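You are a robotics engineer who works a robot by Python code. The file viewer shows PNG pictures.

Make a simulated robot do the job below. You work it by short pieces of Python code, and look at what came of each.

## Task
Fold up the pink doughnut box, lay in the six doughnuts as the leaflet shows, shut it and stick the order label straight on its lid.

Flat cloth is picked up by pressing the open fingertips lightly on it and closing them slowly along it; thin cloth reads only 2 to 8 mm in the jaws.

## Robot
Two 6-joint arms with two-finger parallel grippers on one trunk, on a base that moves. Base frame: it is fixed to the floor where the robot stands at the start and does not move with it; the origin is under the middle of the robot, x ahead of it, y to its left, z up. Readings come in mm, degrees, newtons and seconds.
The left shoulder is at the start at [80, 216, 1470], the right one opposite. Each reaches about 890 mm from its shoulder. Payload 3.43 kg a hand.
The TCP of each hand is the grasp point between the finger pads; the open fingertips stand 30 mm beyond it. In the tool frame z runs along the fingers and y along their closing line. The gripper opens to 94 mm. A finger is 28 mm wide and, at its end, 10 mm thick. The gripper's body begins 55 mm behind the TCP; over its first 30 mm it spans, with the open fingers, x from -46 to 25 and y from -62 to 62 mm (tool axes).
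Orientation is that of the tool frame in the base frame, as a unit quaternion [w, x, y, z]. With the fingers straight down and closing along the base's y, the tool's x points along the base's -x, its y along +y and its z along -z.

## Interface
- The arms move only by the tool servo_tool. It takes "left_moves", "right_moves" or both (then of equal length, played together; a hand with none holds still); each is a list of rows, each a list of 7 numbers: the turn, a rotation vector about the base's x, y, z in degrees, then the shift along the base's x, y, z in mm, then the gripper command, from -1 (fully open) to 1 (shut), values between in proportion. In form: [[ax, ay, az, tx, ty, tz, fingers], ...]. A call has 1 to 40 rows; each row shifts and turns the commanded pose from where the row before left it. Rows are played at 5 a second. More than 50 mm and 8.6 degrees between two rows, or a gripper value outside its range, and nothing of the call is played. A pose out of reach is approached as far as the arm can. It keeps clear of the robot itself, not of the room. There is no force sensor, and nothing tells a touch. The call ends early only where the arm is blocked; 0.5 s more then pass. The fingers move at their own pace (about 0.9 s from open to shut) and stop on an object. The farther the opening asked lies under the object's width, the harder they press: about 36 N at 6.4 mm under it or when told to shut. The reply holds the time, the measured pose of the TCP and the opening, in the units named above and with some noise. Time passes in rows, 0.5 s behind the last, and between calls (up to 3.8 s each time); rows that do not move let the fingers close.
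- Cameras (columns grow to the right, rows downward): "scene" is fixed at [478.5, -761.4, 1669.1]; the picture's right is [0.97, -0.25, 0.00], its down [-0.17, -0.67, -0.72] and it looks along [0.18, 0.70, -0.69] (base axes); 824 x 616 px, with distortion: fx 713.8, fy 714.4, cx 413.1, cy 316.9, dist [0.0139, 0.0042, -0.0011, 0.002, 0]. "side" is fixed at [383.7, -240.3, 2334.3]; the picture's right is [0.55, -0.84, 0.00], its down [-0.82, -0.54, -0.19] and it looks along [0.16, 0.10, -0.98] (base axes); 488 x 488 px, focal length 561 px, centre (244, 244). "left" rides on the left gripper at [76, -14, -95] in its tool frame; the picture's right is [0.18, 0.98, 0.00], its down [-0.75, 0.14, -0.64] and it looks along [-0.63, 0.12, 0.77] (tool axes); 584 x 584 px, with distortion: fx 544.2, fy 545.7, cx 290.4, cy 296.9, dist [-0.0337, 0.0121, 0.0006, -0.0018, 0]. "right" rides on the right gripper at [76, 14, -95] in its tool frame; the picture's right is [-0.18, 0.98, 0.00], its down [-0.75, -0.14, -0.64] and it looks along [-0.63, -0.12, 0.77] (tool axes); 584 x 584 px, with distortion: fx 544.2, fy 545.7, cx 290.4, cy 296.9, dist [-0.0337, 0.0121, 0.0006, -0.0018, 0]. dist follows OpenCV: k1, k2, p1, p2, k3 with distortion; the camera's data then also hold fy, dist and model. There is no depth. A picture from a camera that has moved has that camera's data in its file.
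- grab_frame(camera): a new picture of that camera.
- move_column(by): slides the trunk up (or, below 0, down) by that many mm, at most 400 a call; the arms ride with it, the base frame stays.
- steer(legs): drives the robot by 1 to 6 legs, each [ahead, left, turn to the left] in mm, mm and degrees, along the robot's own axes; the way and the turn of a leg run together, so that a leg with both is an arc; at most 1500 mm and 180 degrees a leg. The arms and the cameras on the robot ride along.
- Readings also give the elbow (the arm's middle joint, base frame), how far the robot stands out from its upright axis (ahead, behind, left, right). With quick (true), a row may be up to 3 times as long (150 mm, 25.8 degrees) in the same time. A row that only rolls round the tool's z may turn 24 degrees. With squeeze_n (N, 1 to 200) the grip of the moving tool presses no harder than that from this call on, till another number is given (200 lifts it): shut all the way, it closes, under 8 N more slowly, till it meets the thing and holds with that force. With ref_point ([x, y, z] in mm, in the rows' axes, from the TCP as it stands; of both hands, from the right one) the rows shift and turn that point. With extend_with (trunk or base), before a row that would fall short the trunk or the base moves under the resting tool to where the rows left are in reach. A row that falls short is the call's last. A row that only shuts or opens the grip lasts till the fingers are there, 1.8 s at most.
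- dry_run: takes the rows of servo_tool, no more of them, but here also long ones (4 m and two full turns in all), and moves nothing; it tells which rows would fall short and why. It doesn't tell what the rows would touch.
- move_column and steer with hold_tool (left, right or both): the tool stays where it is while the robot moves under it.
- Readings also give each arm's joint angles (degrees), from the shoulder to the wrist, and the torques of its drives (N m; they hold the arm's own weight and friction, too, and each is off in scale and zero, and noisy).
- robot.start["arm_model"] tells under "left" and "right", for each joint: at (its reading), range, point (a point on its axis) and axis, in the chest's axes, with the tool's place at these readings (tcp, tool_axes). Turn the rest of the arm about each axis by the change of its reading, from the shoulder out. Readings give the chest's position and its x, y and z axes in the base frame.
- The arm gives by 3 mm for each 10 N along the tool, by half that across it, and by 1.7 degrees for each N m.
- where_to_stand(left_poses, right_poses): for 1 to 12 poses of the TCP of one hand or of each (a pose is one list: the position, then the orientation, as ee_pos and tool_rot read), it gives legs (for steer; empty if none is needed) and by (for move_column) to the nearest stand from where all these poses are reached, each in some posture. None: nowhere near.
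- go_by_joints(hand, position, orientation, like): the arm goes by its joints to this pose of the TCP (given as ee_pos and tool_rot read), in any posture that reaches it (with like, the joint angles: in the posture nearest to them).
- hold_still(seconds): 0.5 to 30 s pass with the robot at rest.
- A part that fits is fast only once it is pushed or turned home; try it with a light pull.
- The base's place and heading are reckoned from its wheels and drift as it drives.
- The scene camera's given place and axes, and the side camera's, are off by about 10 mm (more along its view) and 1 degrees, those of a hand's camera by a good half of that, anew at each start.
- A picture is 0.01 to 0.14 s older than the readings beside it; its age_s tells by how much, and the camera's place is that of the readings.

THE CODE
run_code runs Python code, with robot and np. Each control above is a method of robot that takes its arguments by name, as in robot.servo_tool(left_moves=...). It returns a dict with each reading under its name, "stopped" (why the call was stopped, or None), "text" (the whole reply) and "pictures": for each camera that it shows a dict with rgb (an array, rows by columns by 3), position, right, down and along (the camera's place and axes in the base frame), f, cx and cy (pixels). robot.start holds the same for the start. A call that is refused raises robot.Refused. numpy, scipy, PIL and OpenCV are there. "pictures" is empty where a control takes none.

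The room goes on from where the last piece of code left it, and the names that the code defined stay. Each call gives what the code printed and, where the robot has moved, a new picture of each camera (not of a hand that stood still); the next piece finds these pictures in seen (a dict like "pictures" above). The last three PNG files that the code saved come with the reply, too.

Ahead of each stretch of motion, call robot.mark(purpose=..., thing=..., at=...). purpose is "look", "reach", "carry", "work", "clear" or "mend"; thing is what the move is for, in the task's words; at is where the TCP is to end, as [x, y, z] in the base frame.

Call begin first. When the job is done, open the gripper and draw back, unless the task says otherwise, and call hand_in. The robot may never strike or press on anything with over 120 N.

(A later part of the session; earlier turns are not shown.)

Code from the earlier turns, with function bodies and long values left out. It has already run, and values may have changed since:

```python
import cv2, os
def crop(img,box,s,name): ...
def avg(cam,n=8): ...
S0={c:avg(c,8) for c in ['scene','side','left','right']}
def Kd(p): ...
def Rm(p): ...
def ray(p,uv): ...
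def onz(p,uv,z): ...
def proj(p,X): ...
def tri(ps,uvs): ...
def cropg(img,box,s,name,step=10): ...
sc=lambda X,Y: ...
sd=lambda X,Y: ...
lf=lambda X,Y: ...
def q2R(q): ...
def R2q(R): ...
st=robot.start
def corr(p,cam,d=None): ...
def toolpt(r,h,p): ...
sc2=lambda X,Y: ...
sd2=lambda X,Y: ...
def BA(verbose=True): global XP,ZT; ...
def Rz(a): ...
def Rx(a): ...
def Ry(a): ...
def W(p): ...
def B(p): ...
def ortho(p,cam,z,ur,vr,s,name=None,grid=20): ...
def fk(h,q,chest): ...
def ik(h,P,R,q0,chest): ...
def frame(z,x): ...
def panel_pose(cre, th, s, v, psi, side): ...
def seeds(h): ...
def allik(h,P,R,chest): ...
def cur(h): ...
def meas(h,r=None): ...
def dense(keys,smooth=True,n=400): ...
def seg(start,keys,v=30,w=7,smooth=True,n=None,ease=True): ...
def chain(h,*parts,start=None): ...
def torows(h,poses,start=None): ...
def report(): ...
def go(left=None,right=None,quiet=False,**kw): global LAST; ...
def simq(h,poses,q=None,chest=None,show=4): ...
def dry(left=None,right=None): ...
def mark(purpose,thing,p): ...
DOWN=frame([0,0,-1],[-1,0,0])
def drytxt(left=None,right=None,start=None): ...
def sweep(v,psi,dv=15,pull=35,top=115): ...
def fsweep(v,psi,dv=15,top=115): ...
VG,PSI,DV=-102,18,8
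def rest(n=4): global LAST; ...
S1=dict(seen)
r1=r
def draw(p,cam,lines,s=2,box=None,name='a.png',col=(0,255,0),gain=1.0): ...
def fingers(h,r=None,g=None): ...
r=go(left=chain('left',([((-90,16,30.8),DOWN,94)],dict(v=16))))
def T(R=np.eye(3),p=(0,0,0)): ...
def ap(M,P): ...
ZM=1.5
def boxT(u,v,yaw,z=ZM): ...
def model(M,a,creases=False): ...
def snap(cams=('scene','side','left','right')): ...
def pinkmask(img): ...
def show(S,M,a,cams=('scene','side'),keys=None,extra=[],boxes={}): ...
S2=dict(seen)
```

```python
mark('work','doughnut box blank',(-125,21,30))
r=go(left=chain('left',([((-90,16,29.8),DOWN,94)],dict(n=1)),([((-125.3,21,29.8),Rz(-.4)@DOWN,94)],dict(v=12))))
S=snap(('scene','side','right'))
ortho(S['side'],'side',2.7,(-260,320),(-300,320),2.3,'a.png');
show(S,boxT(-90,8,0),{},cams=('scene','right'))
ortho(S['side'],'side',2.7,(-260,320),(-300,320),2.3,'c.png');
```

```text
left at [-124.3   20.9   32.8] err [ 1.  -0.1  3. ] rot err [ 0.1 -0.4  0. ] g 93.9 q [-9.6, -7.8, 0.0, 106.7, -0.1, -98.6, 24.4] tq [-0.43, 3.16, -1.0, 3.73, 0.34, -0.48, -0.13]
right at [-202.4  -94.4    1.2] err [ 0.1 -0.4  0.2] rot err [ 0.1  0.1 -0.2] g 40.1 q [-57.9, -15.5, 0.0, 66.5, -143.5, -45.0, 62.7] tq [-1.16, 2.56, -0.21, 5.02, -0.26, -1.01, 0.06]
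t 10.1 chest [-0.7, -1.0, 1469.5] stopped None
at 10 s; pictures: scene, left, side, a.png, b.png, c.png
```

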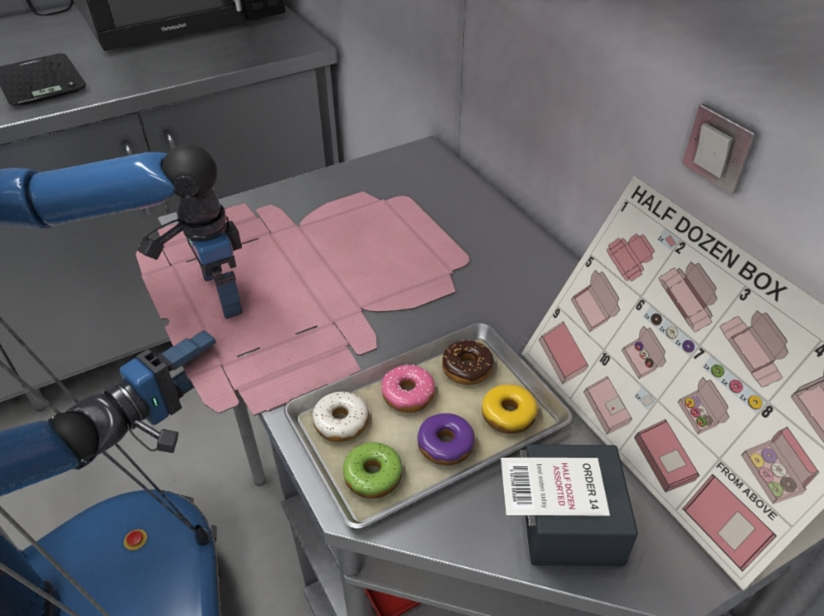

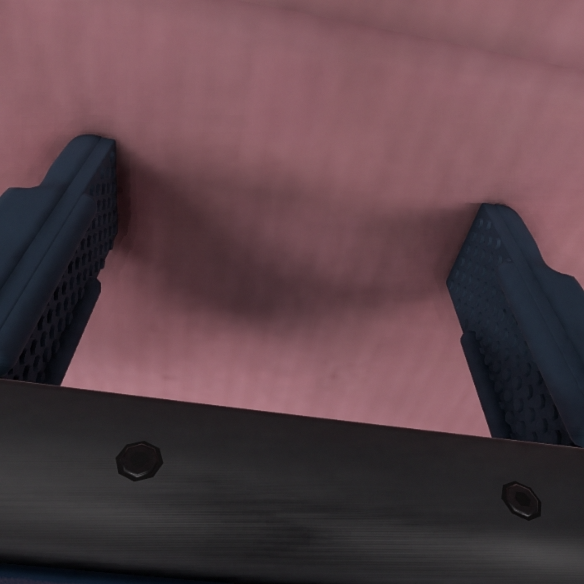

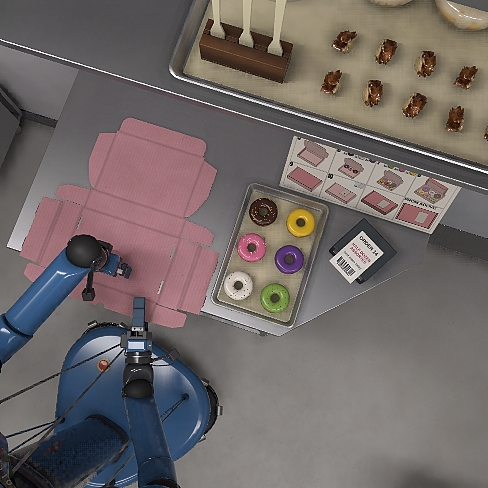

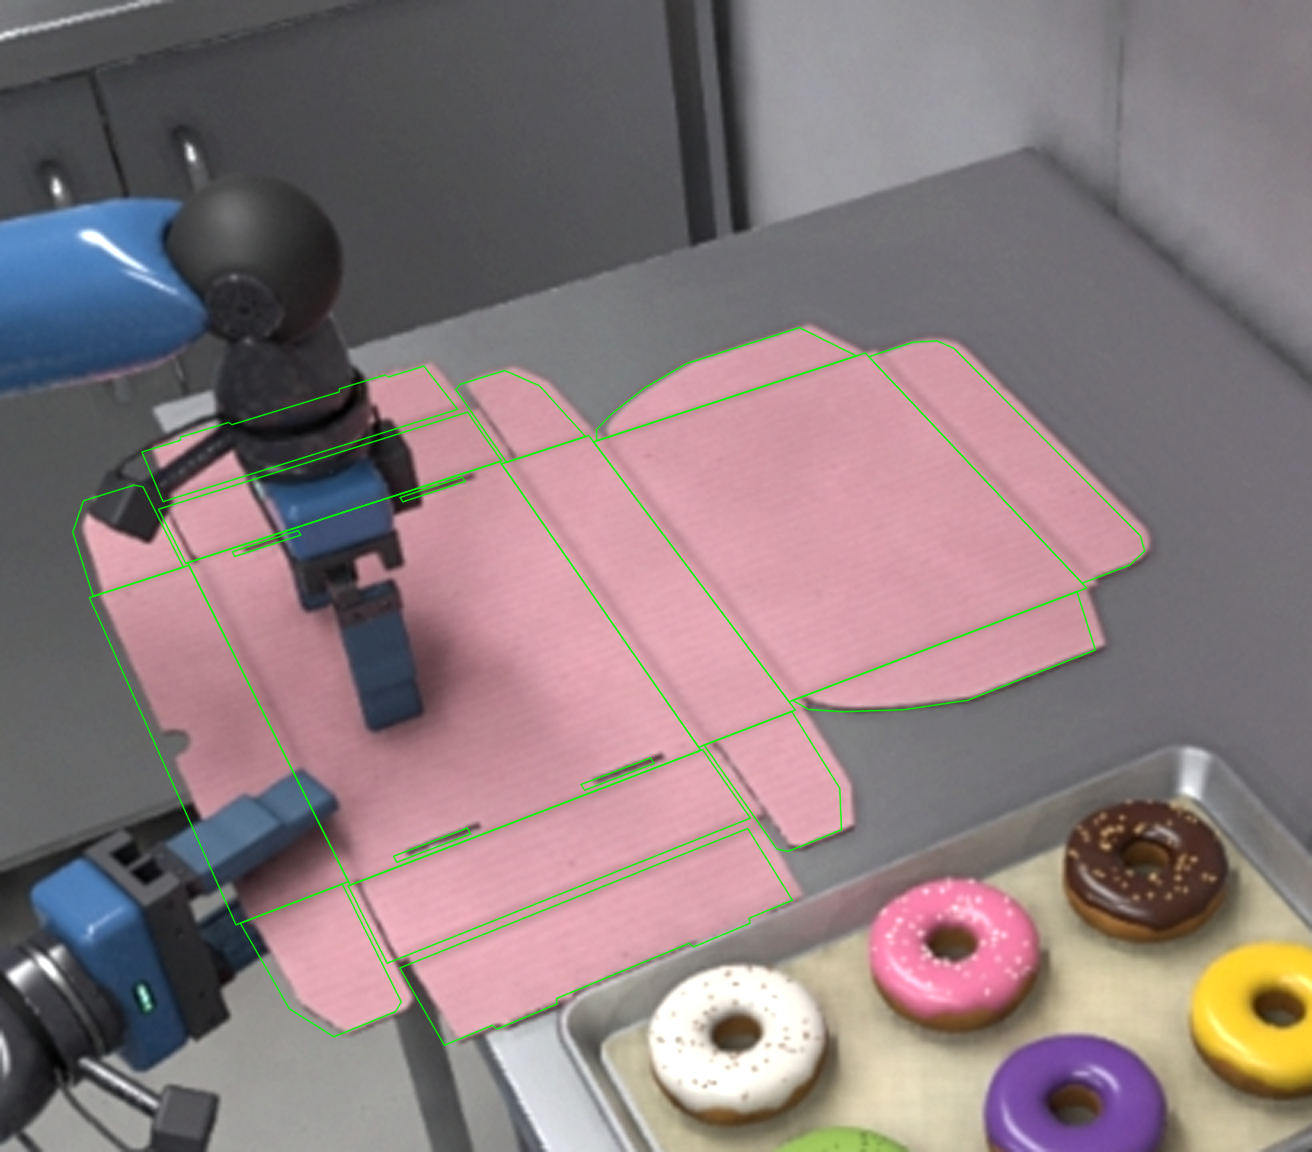

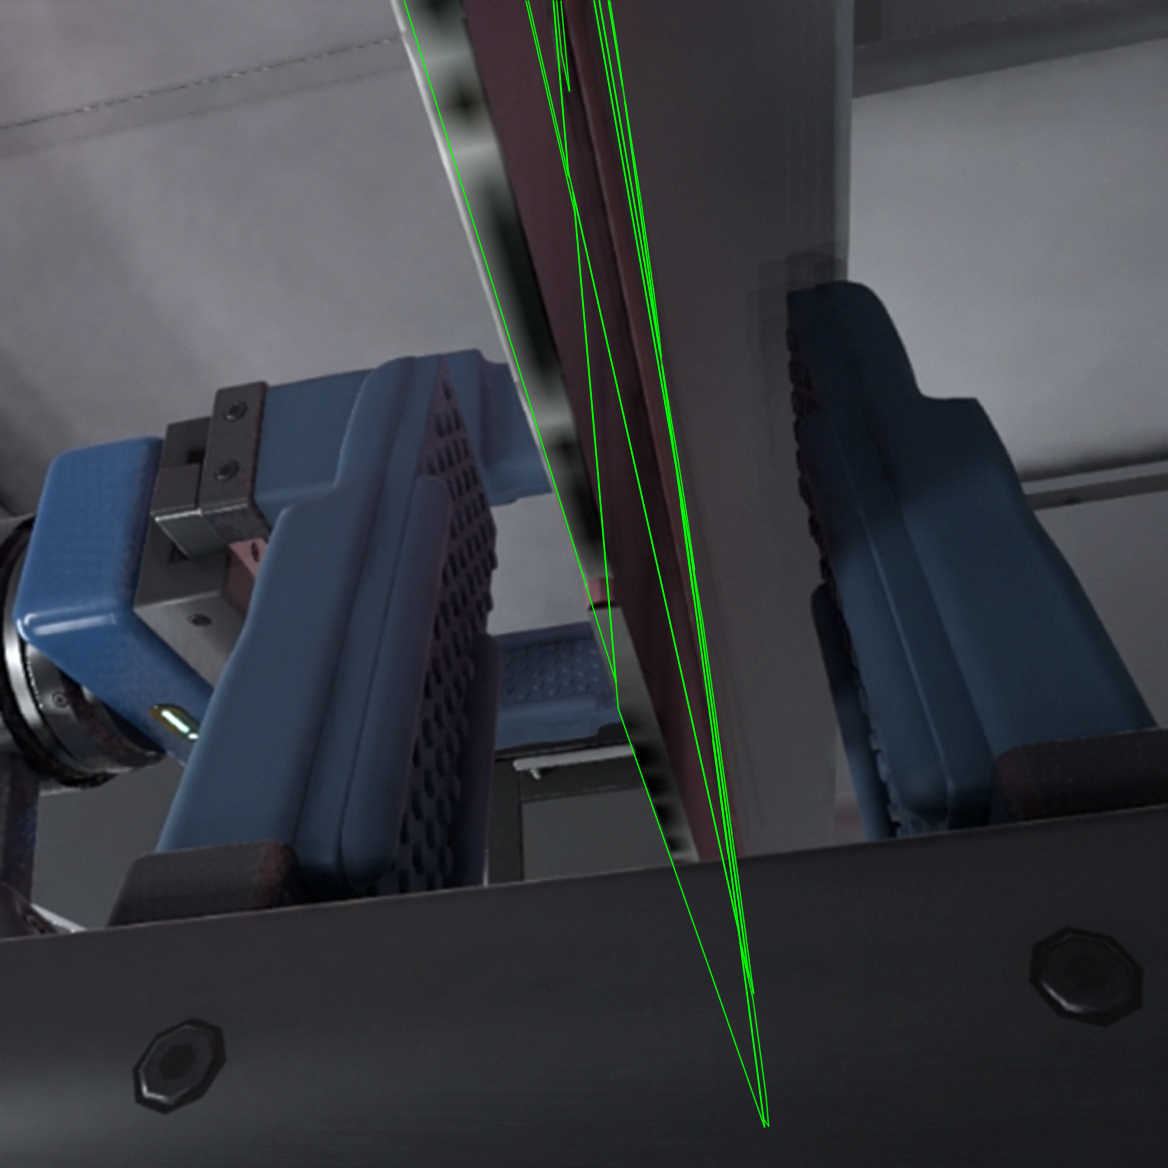

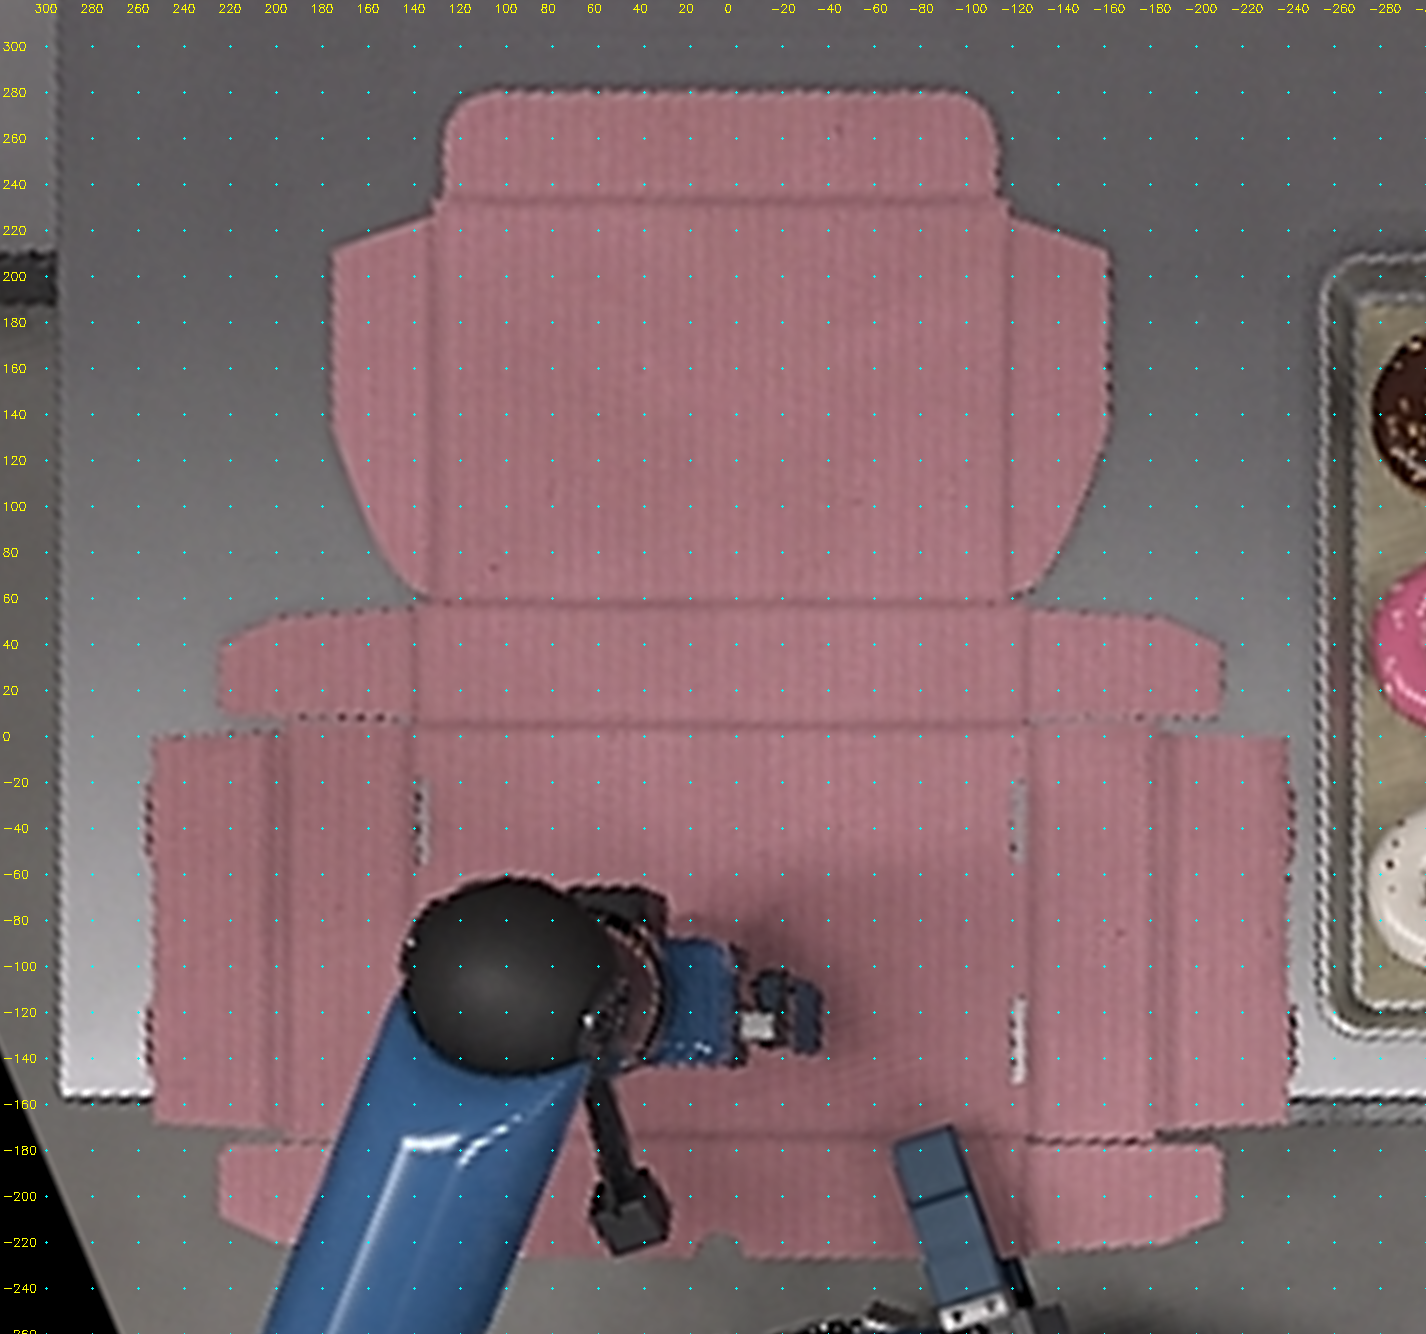

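```python
PARKL=(-75,345,120)
L=chain('left',([((-132.5,21,29.8),None,94)],dict(n=2,ease=False)),([((-132,24,60),None,94),((-100,200,110),DOWN,40),(PARKL,DOWN,0)],dict(v=45)))
pg,Rg=panel_pose([-1,DV,1.4],0,191.2,VG,PSI,-1)
R=chain('right',('wait',dict(n=2)),([(pg,Rg,38)],dict(n=3)),('wait',dict(n=5,g=0)))
simq('left',L,show=0); print(drytxt(left=L,right=R))
mark('reach','doughnut box front wall',pg)
r=go(left=L,right=R)
S=snap(('scene','side'))
show(S,boxT(-90,7,0),{},cams=('scene','side'),extra=fingers('right'))
```

```text
left rows 12 worst margin (np.float64(1.1), 9, array([  40.1,    2. ,    0. ,  111.9,   -0. , -113.9,  -24.9])) err 0.0 max step 8.3
every row is in reach
left at [-76.3 344.4 121.6] err [-1.3 -0.6  1.6] rot err [-0.1 -0.2 -0. ] g 0.0 q [46.2, 6.2, 0.0, 107.3, 0.2, -113.4, -31.0] tq [-0.32, 11.51, -0.97, 6.16, -0.15, -0.02, -0.08]
right at [-192.5  -92.7    2.8] err [-0.3  1.3  1.4] rot err [ 0.  -0.  -0.3] g 6.9 q [-55.5, -14.4, 0.0, 65.6, -146.5, -43.9, 64.7] tq [-1.11, 2.63, -0.42, 4.17, -0.26, -0.68, 0.25]
t 12.9 chest [-0.7, -0.8, 1469.5] stopped None
at 13 s; pictures: scene, right, left, side, a.png, b.png
```

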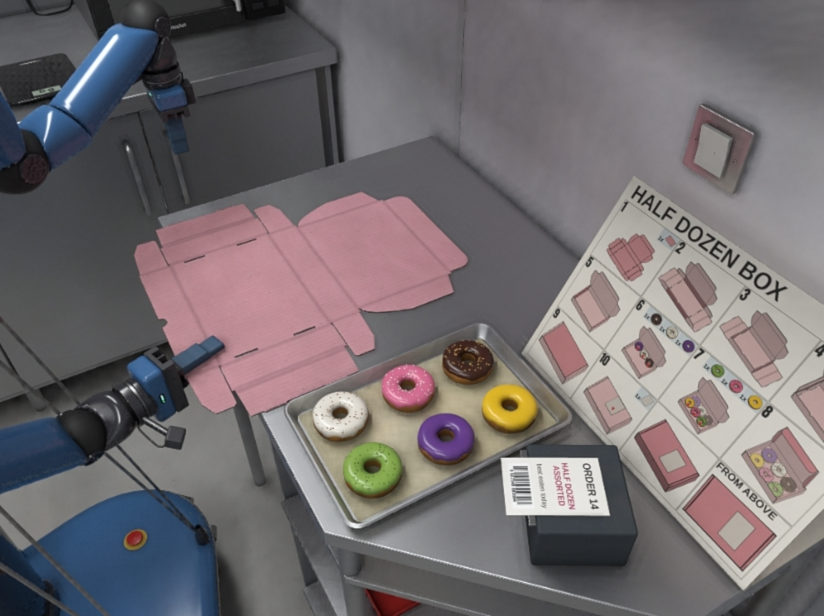

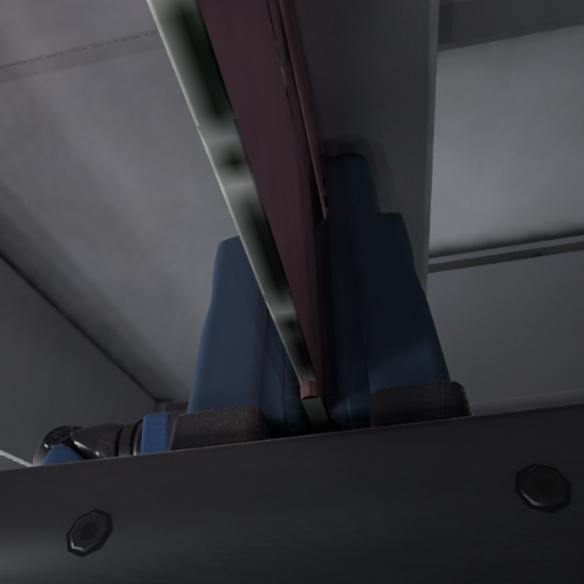

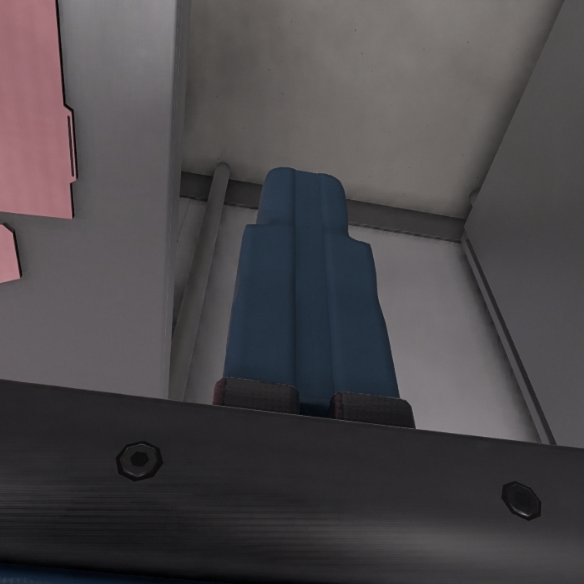

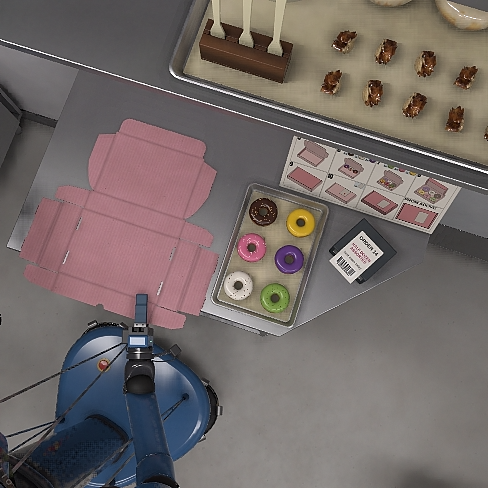

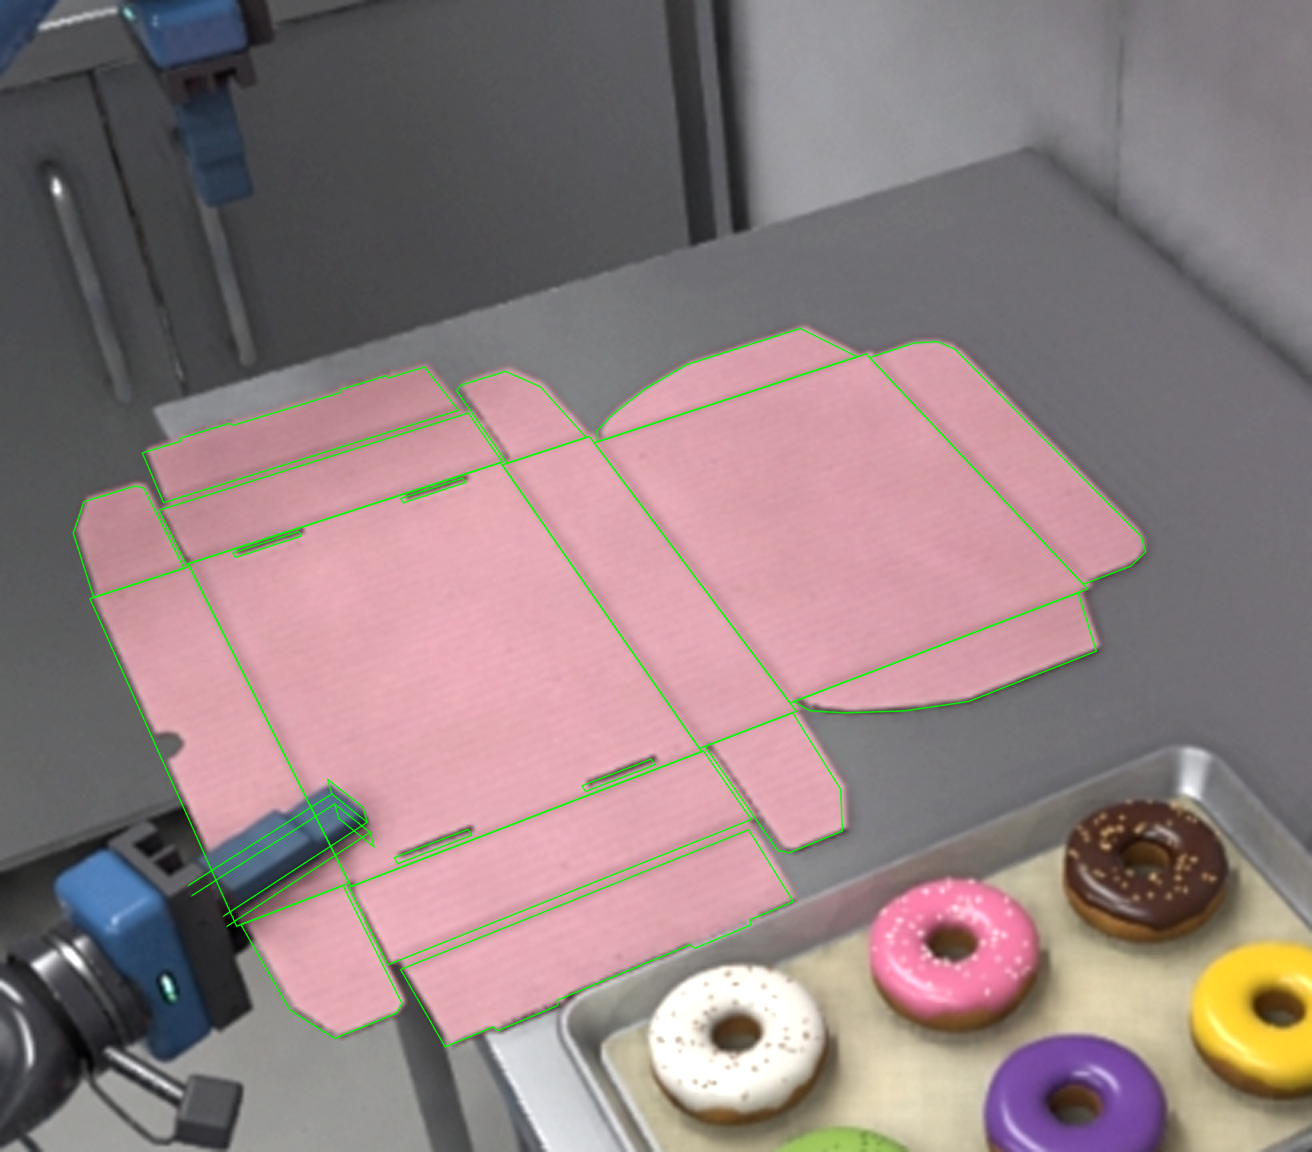

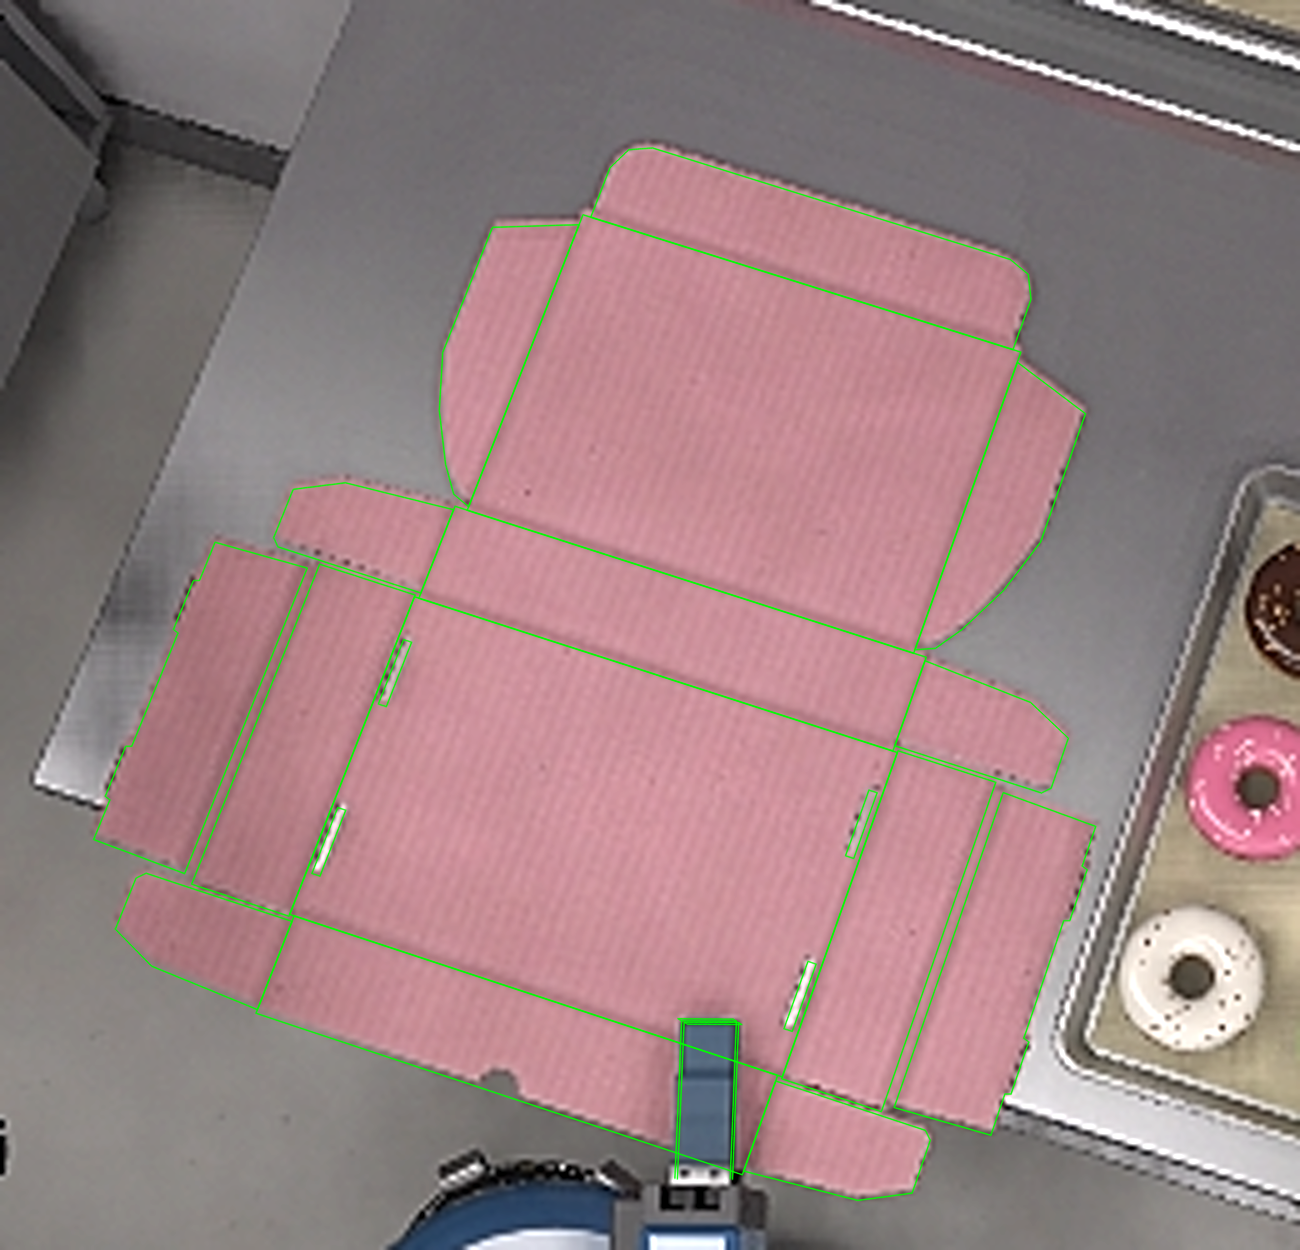

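```python
rest(1); report()
BOX=boxT(-89,7,0)
pG,RG,_=cur('right'); CRE=np.array([0.,7,1.5])
def backpose(th,top=112,pull=42,lift=0.6):
    k=np.clip((th-35)/(top-35),0,1); Q=Ry(th)
    return CRE+[-pull*k,0,lift*min(1,th/20)]+Q@(pG-CRE),Q@RG,0
ths=[1.5,3.5,6,9,12.5,17,22.5,29,36,43,50,57,64,71,78,85,91,97,102,106,108]
UP=[backpose(t) for t in ths]
simq('right',UP,show=2); print(drytxt(right=UP))
print(np.array([np.linalg.norm(x[3:6]) for x in torows('right',UP)]))
```

```text
left err [-1.04, -0.73, 1.8] sd [0.0, 0.0, 0.0] tq [-0.06, 10.82, -0.93, 5.96, -0.07, 0.03, -0.11]
right err [-0.28, 1.31, 1.4] sd [0.0, 0.0, 0.0] tq [-1.19, 2.34, -0.45, 4.15, -0.08, -0.63, 0.21]
left at [-76.  344.3 121.8] err [-1.  -0.7  1.8] rot err [-0.  -0.3 -0. ] g 0.0 q [46.1, 6.2, 0.0, 107.4, 0.1, -113.4, -30.9] tq [-0.06, 10.82, -0.93, 5.96, -0.07, 0.03, -0.11]
right at [-192.5  -92.7    2.8] err [-0.3  1.3  1.4] rot err [ 0.  -0.  -0.3] g 6.9 q [-55.5, -14.4, 0.0, 65.6, -146.6, -43.9, 64.7] tq [-1.19, 2.34, -0.45, 4.15, -0.08, -0.63, 0.21]
t 13.4 chest [-0.6, -0.8, 1469.5] stopped None
   0 [-192.1  -94.     6.5] [ -55.2  -15.6    0.    69.  -144.9  -40.6   63. ] 0.0 elbow [-565.4 -307.1  230.7]
   2 [-191.2  -94.    21.7] [ -54.8  -18.9    0.    78.5 -136.4  -31.9   55.2] 0.0 elbow [-581.6 -319.9  234.8]
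   4 [-187.7  -94.    43.4] [ -53.3  -22.1    0.    89.9 -115.5  -21.5   35.3] 0.0 elbow [-598.2 -330.3  239.9]
   6 [-177.6  -94.    75.6] [-49.7 -23.7   0.  103.5 -50.7 -18.3 -27.9] 0.0 elbow [-610.  -330.5  242.9]
   8 [-156.1  -94.   115. ] [-43.5 -19.8   0.  115.2  -8.3 -39.9 -67.3] 0.0 elbow [-595.3 -308.9  236.1]
   10 [-131.8  -94.   149.3] [-38.1 -10.3   0.  120.    3.  -66.5 -73.8] 0.0 elbow [-544.1 -278.3  226.5]
   12 [-100.2  -94.   174.8] [-33.5   2.7   0.  116.1   9.3 -88.9 -73.6] 0.0 elbow [-466.7 -250.3  229.4]
   14 [-63.5 -94.  190.1] [ -30.1   16.1    0.   104.4   14.8 -103.8  -71.4] 0.0 elbow [-386.7 -232.4  251.6]
   16 [-27.3 -94.  194.3] [ -27.7   28.1    0.    87.2   19.1 -111.1  -69.7] 0.0 elbow [-319.7 -223.1  287.3]
   18 [  3.3 -94.  190.1] [ -26.3   39.     0.    66.6   21.6 -112.3  -69.9] 0.0 elbow [-266.1 -218.   331.2]
   20 [ 19.5 -94.  184.9] [ -25.6   46.4    0.    50.9   22.4 -110.3  -71.3] 0.0 elbow [-234.7 -215.1  366.7]
right rows 21 worst margin (np.float64(2.6), 17, array([ -26.9,   33.8,    0. ,   76.9,   20.6, -112.4,  -69.6])) err 0.0 max step 38.8
every row is in reach
[ 5.1  6.8  8.5 10.2 11.8 15.2 18.5 21.8 23.2 21.2 20.9 20.5 20.2 20.  19.8 19.7 16.8 16.9 14.1 11.3  5.7]
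at 13 s; pictures: scene, side
```

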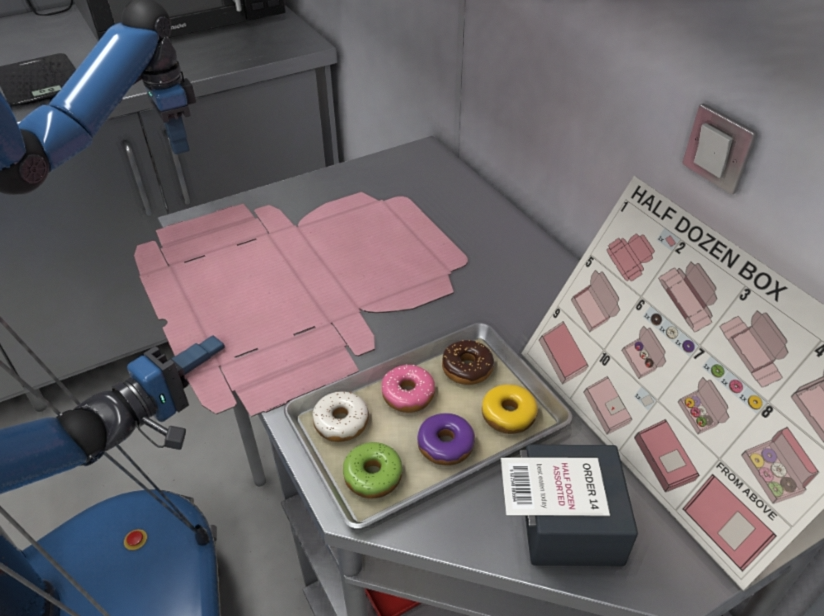

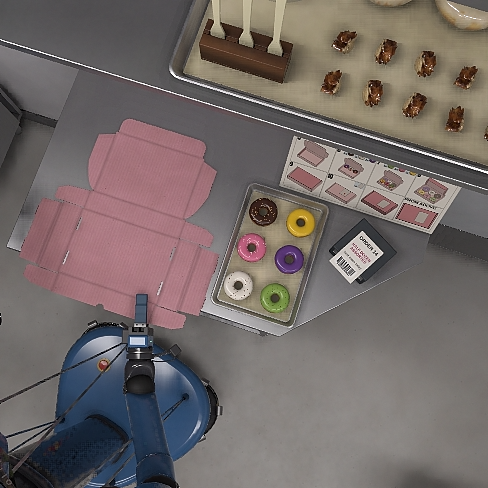

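```python
p=avg('right',4)
im=p['rgb'].astype(float); im=(255*(im/255)**0.55).astype(np.uint8)
cropg(im,(170,120,480,450),4,'a.png')
p2=dict(p); p2['rgb']=im
draw(p2,'right',fingers('right')+[[(-155.3,-250,0),(-155.3,0,0),(-155.3,293,0)]],s=4,box=(170,120,480,450),name='b.png');
p=avg('scene',4); cropg(p['rgb'],(120,290,260,460),8,'c.png')
```

```text
at 13 s; pictures: a.png, b.png, c.png
```

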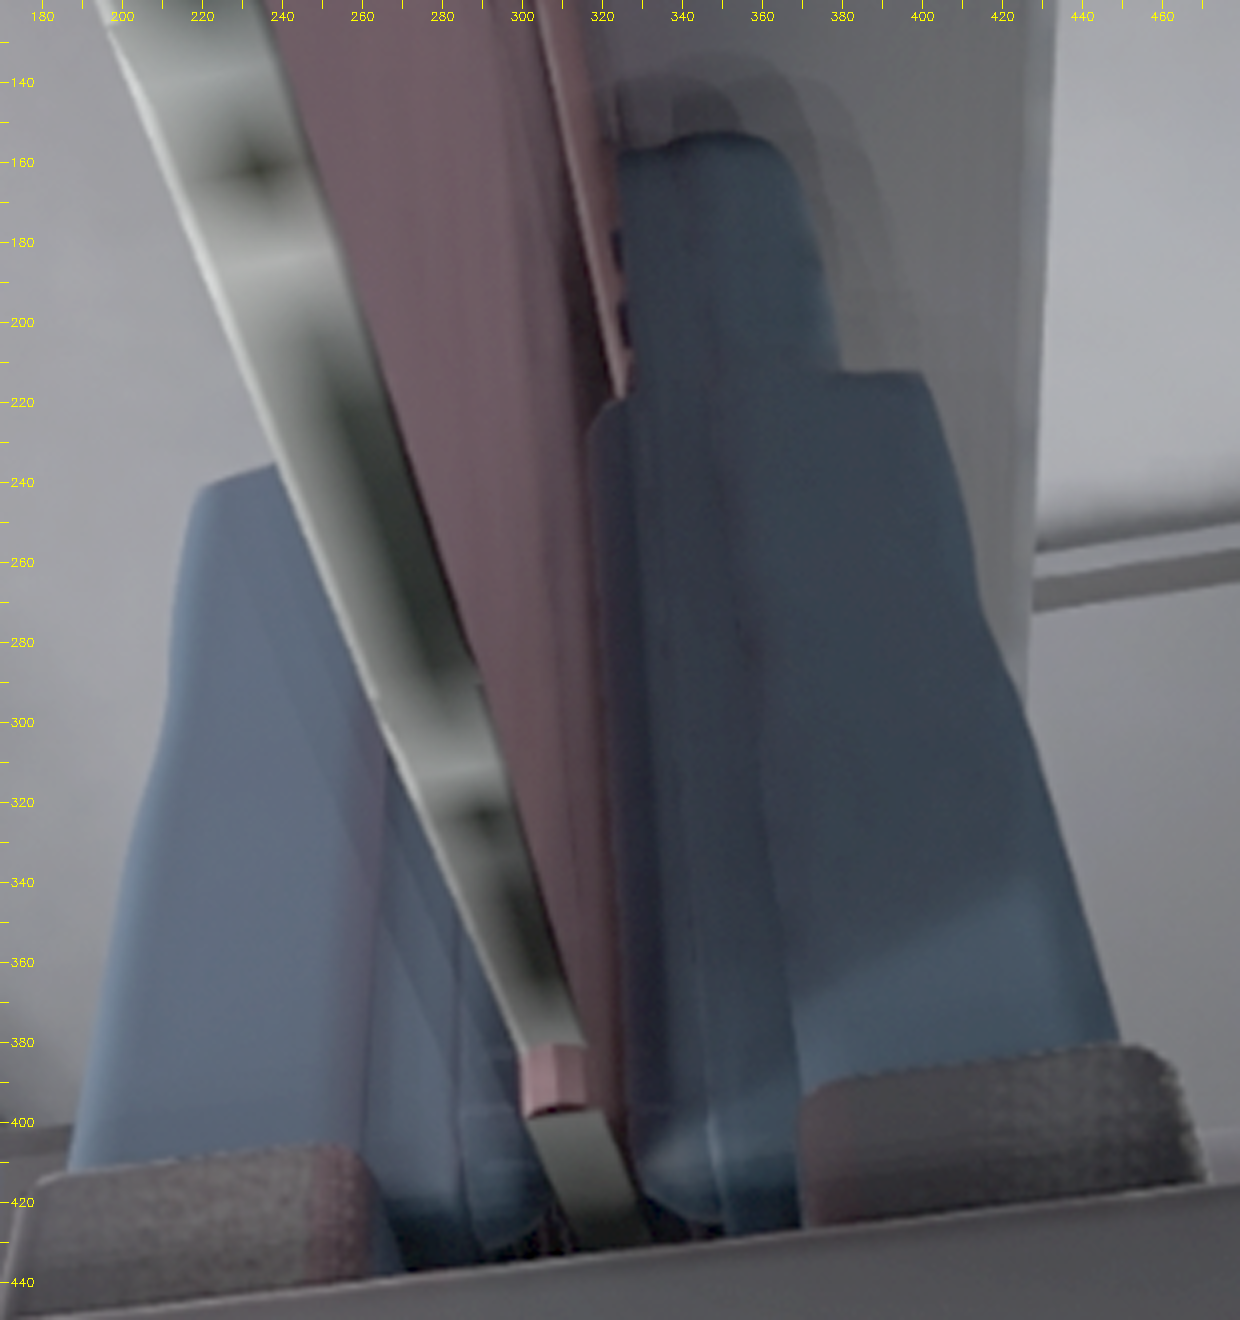

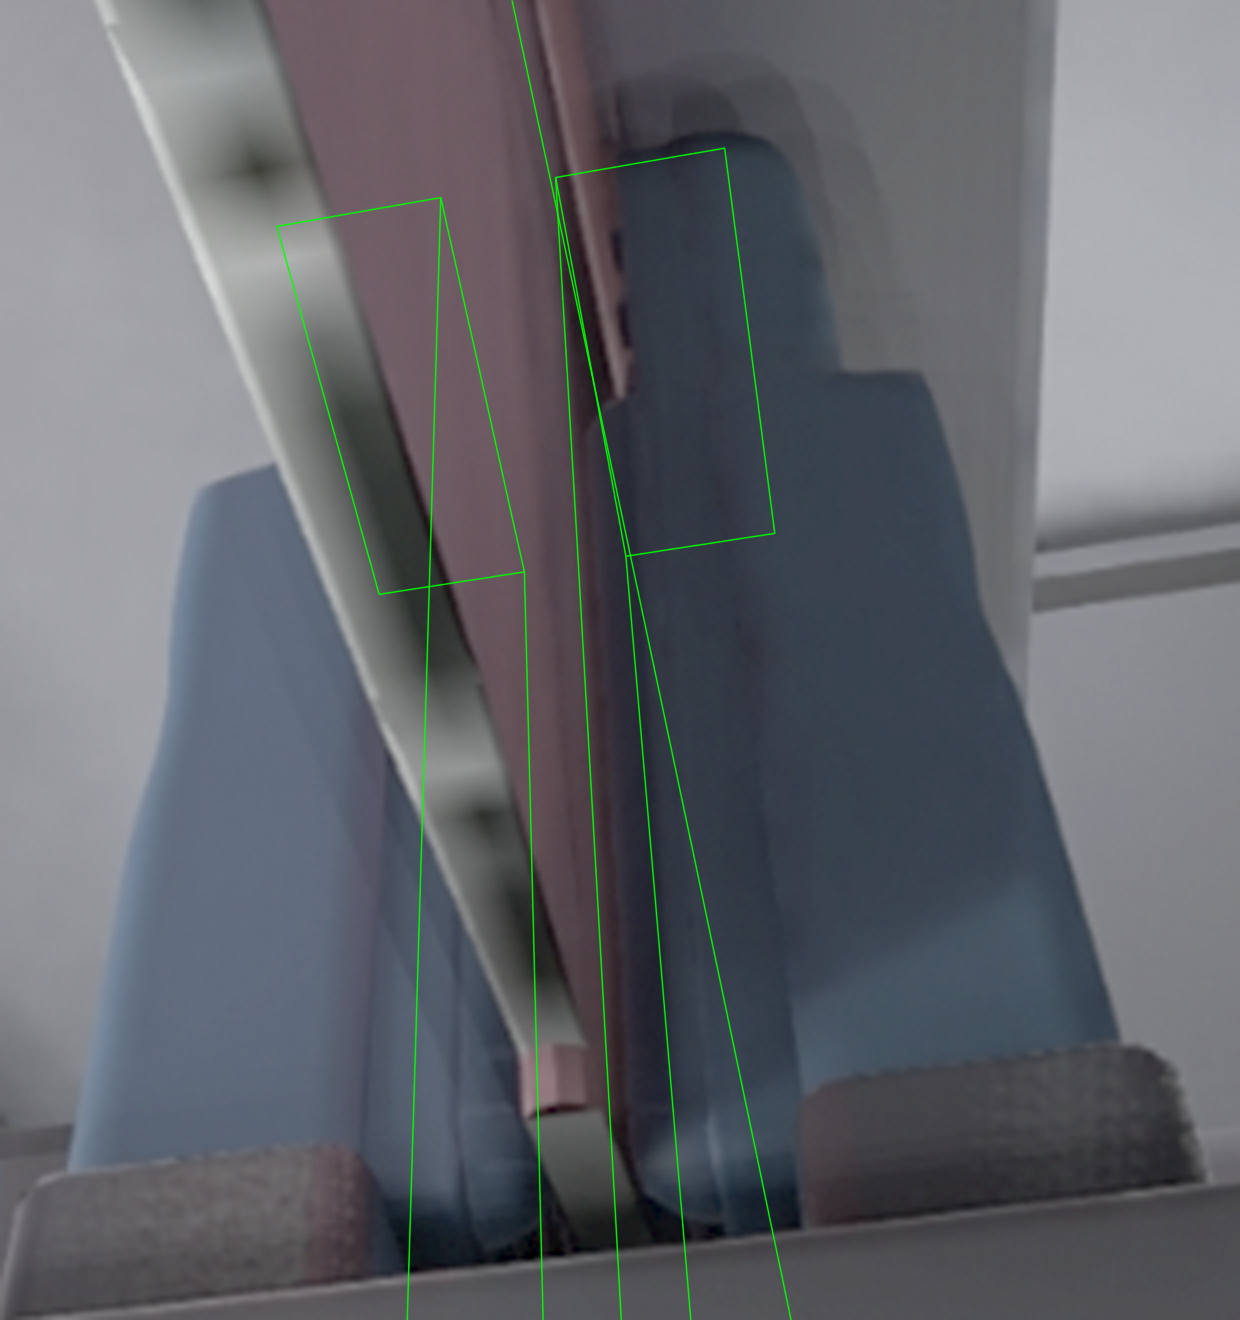

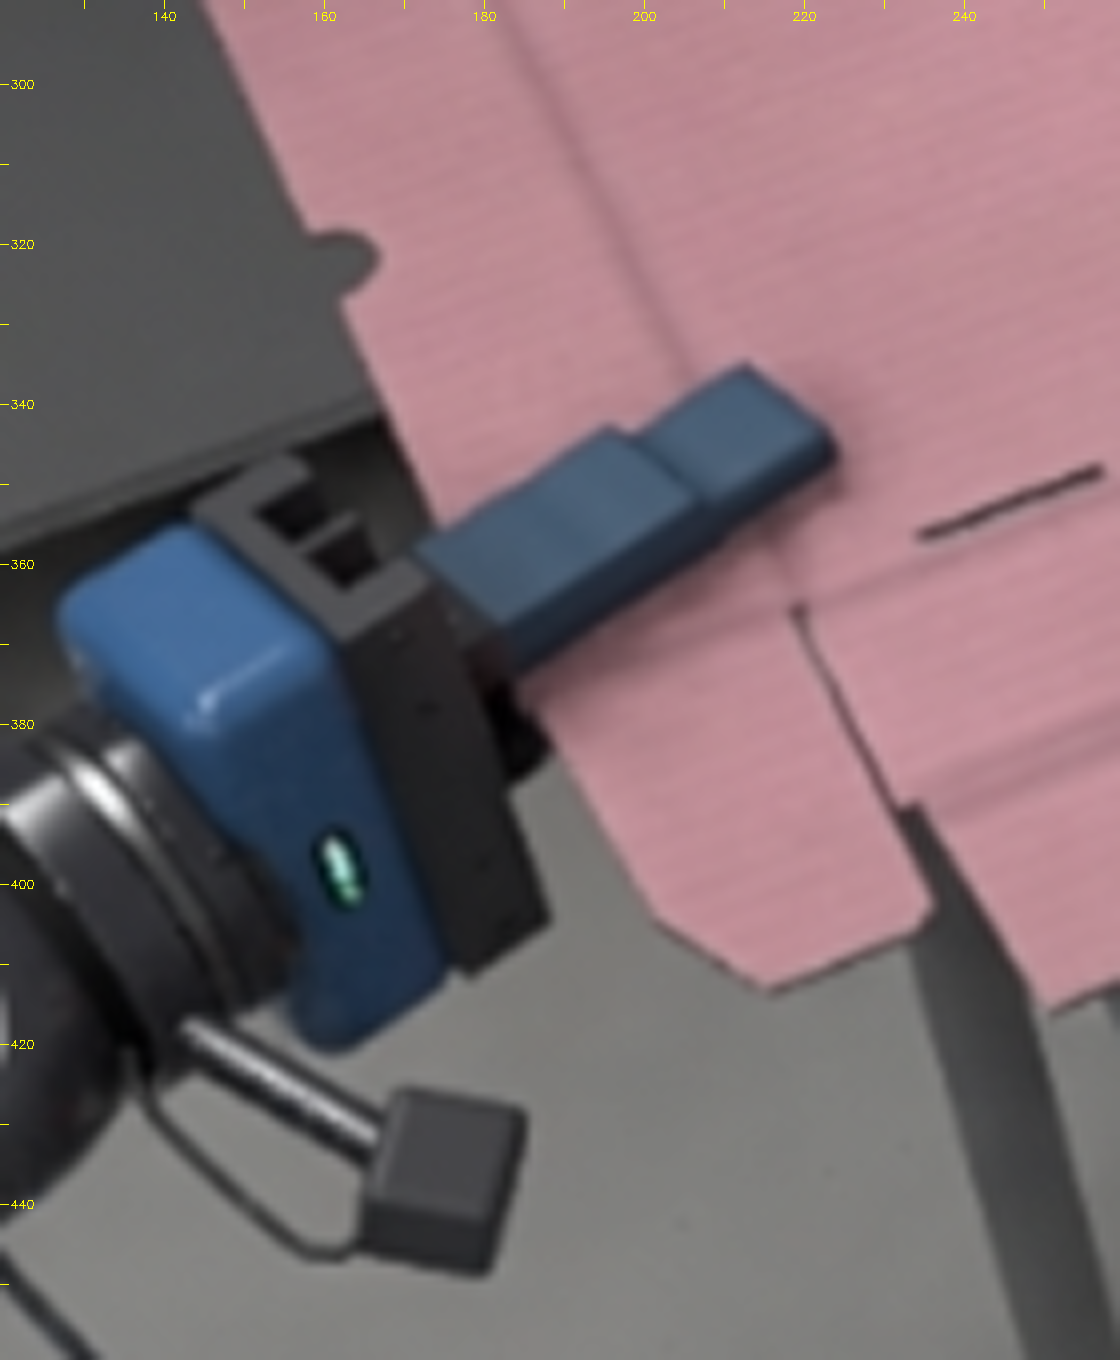

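```python
def gam(p,g=0.55):
    q=dict(p); q['rgb']=(255*(p['rgb']/255.)**g).astype(np.uint8); return q
pl=avg('left',3)
draw(gam(pl),'left',fingers('left'),s=4,box=(170,130,470,450),name='a.png');
draw(gam(S1['right']),'right',fingers('right',r1),s=2.3,box=(30,100,584,480),name='b.png');
draw(gam(S0['right']),'right',fingers('right',st),s=2.3,box=(0,100,584,480),name='c.png');
```

```text
at 13 s; pictures: a.png, b.png, c.png
```

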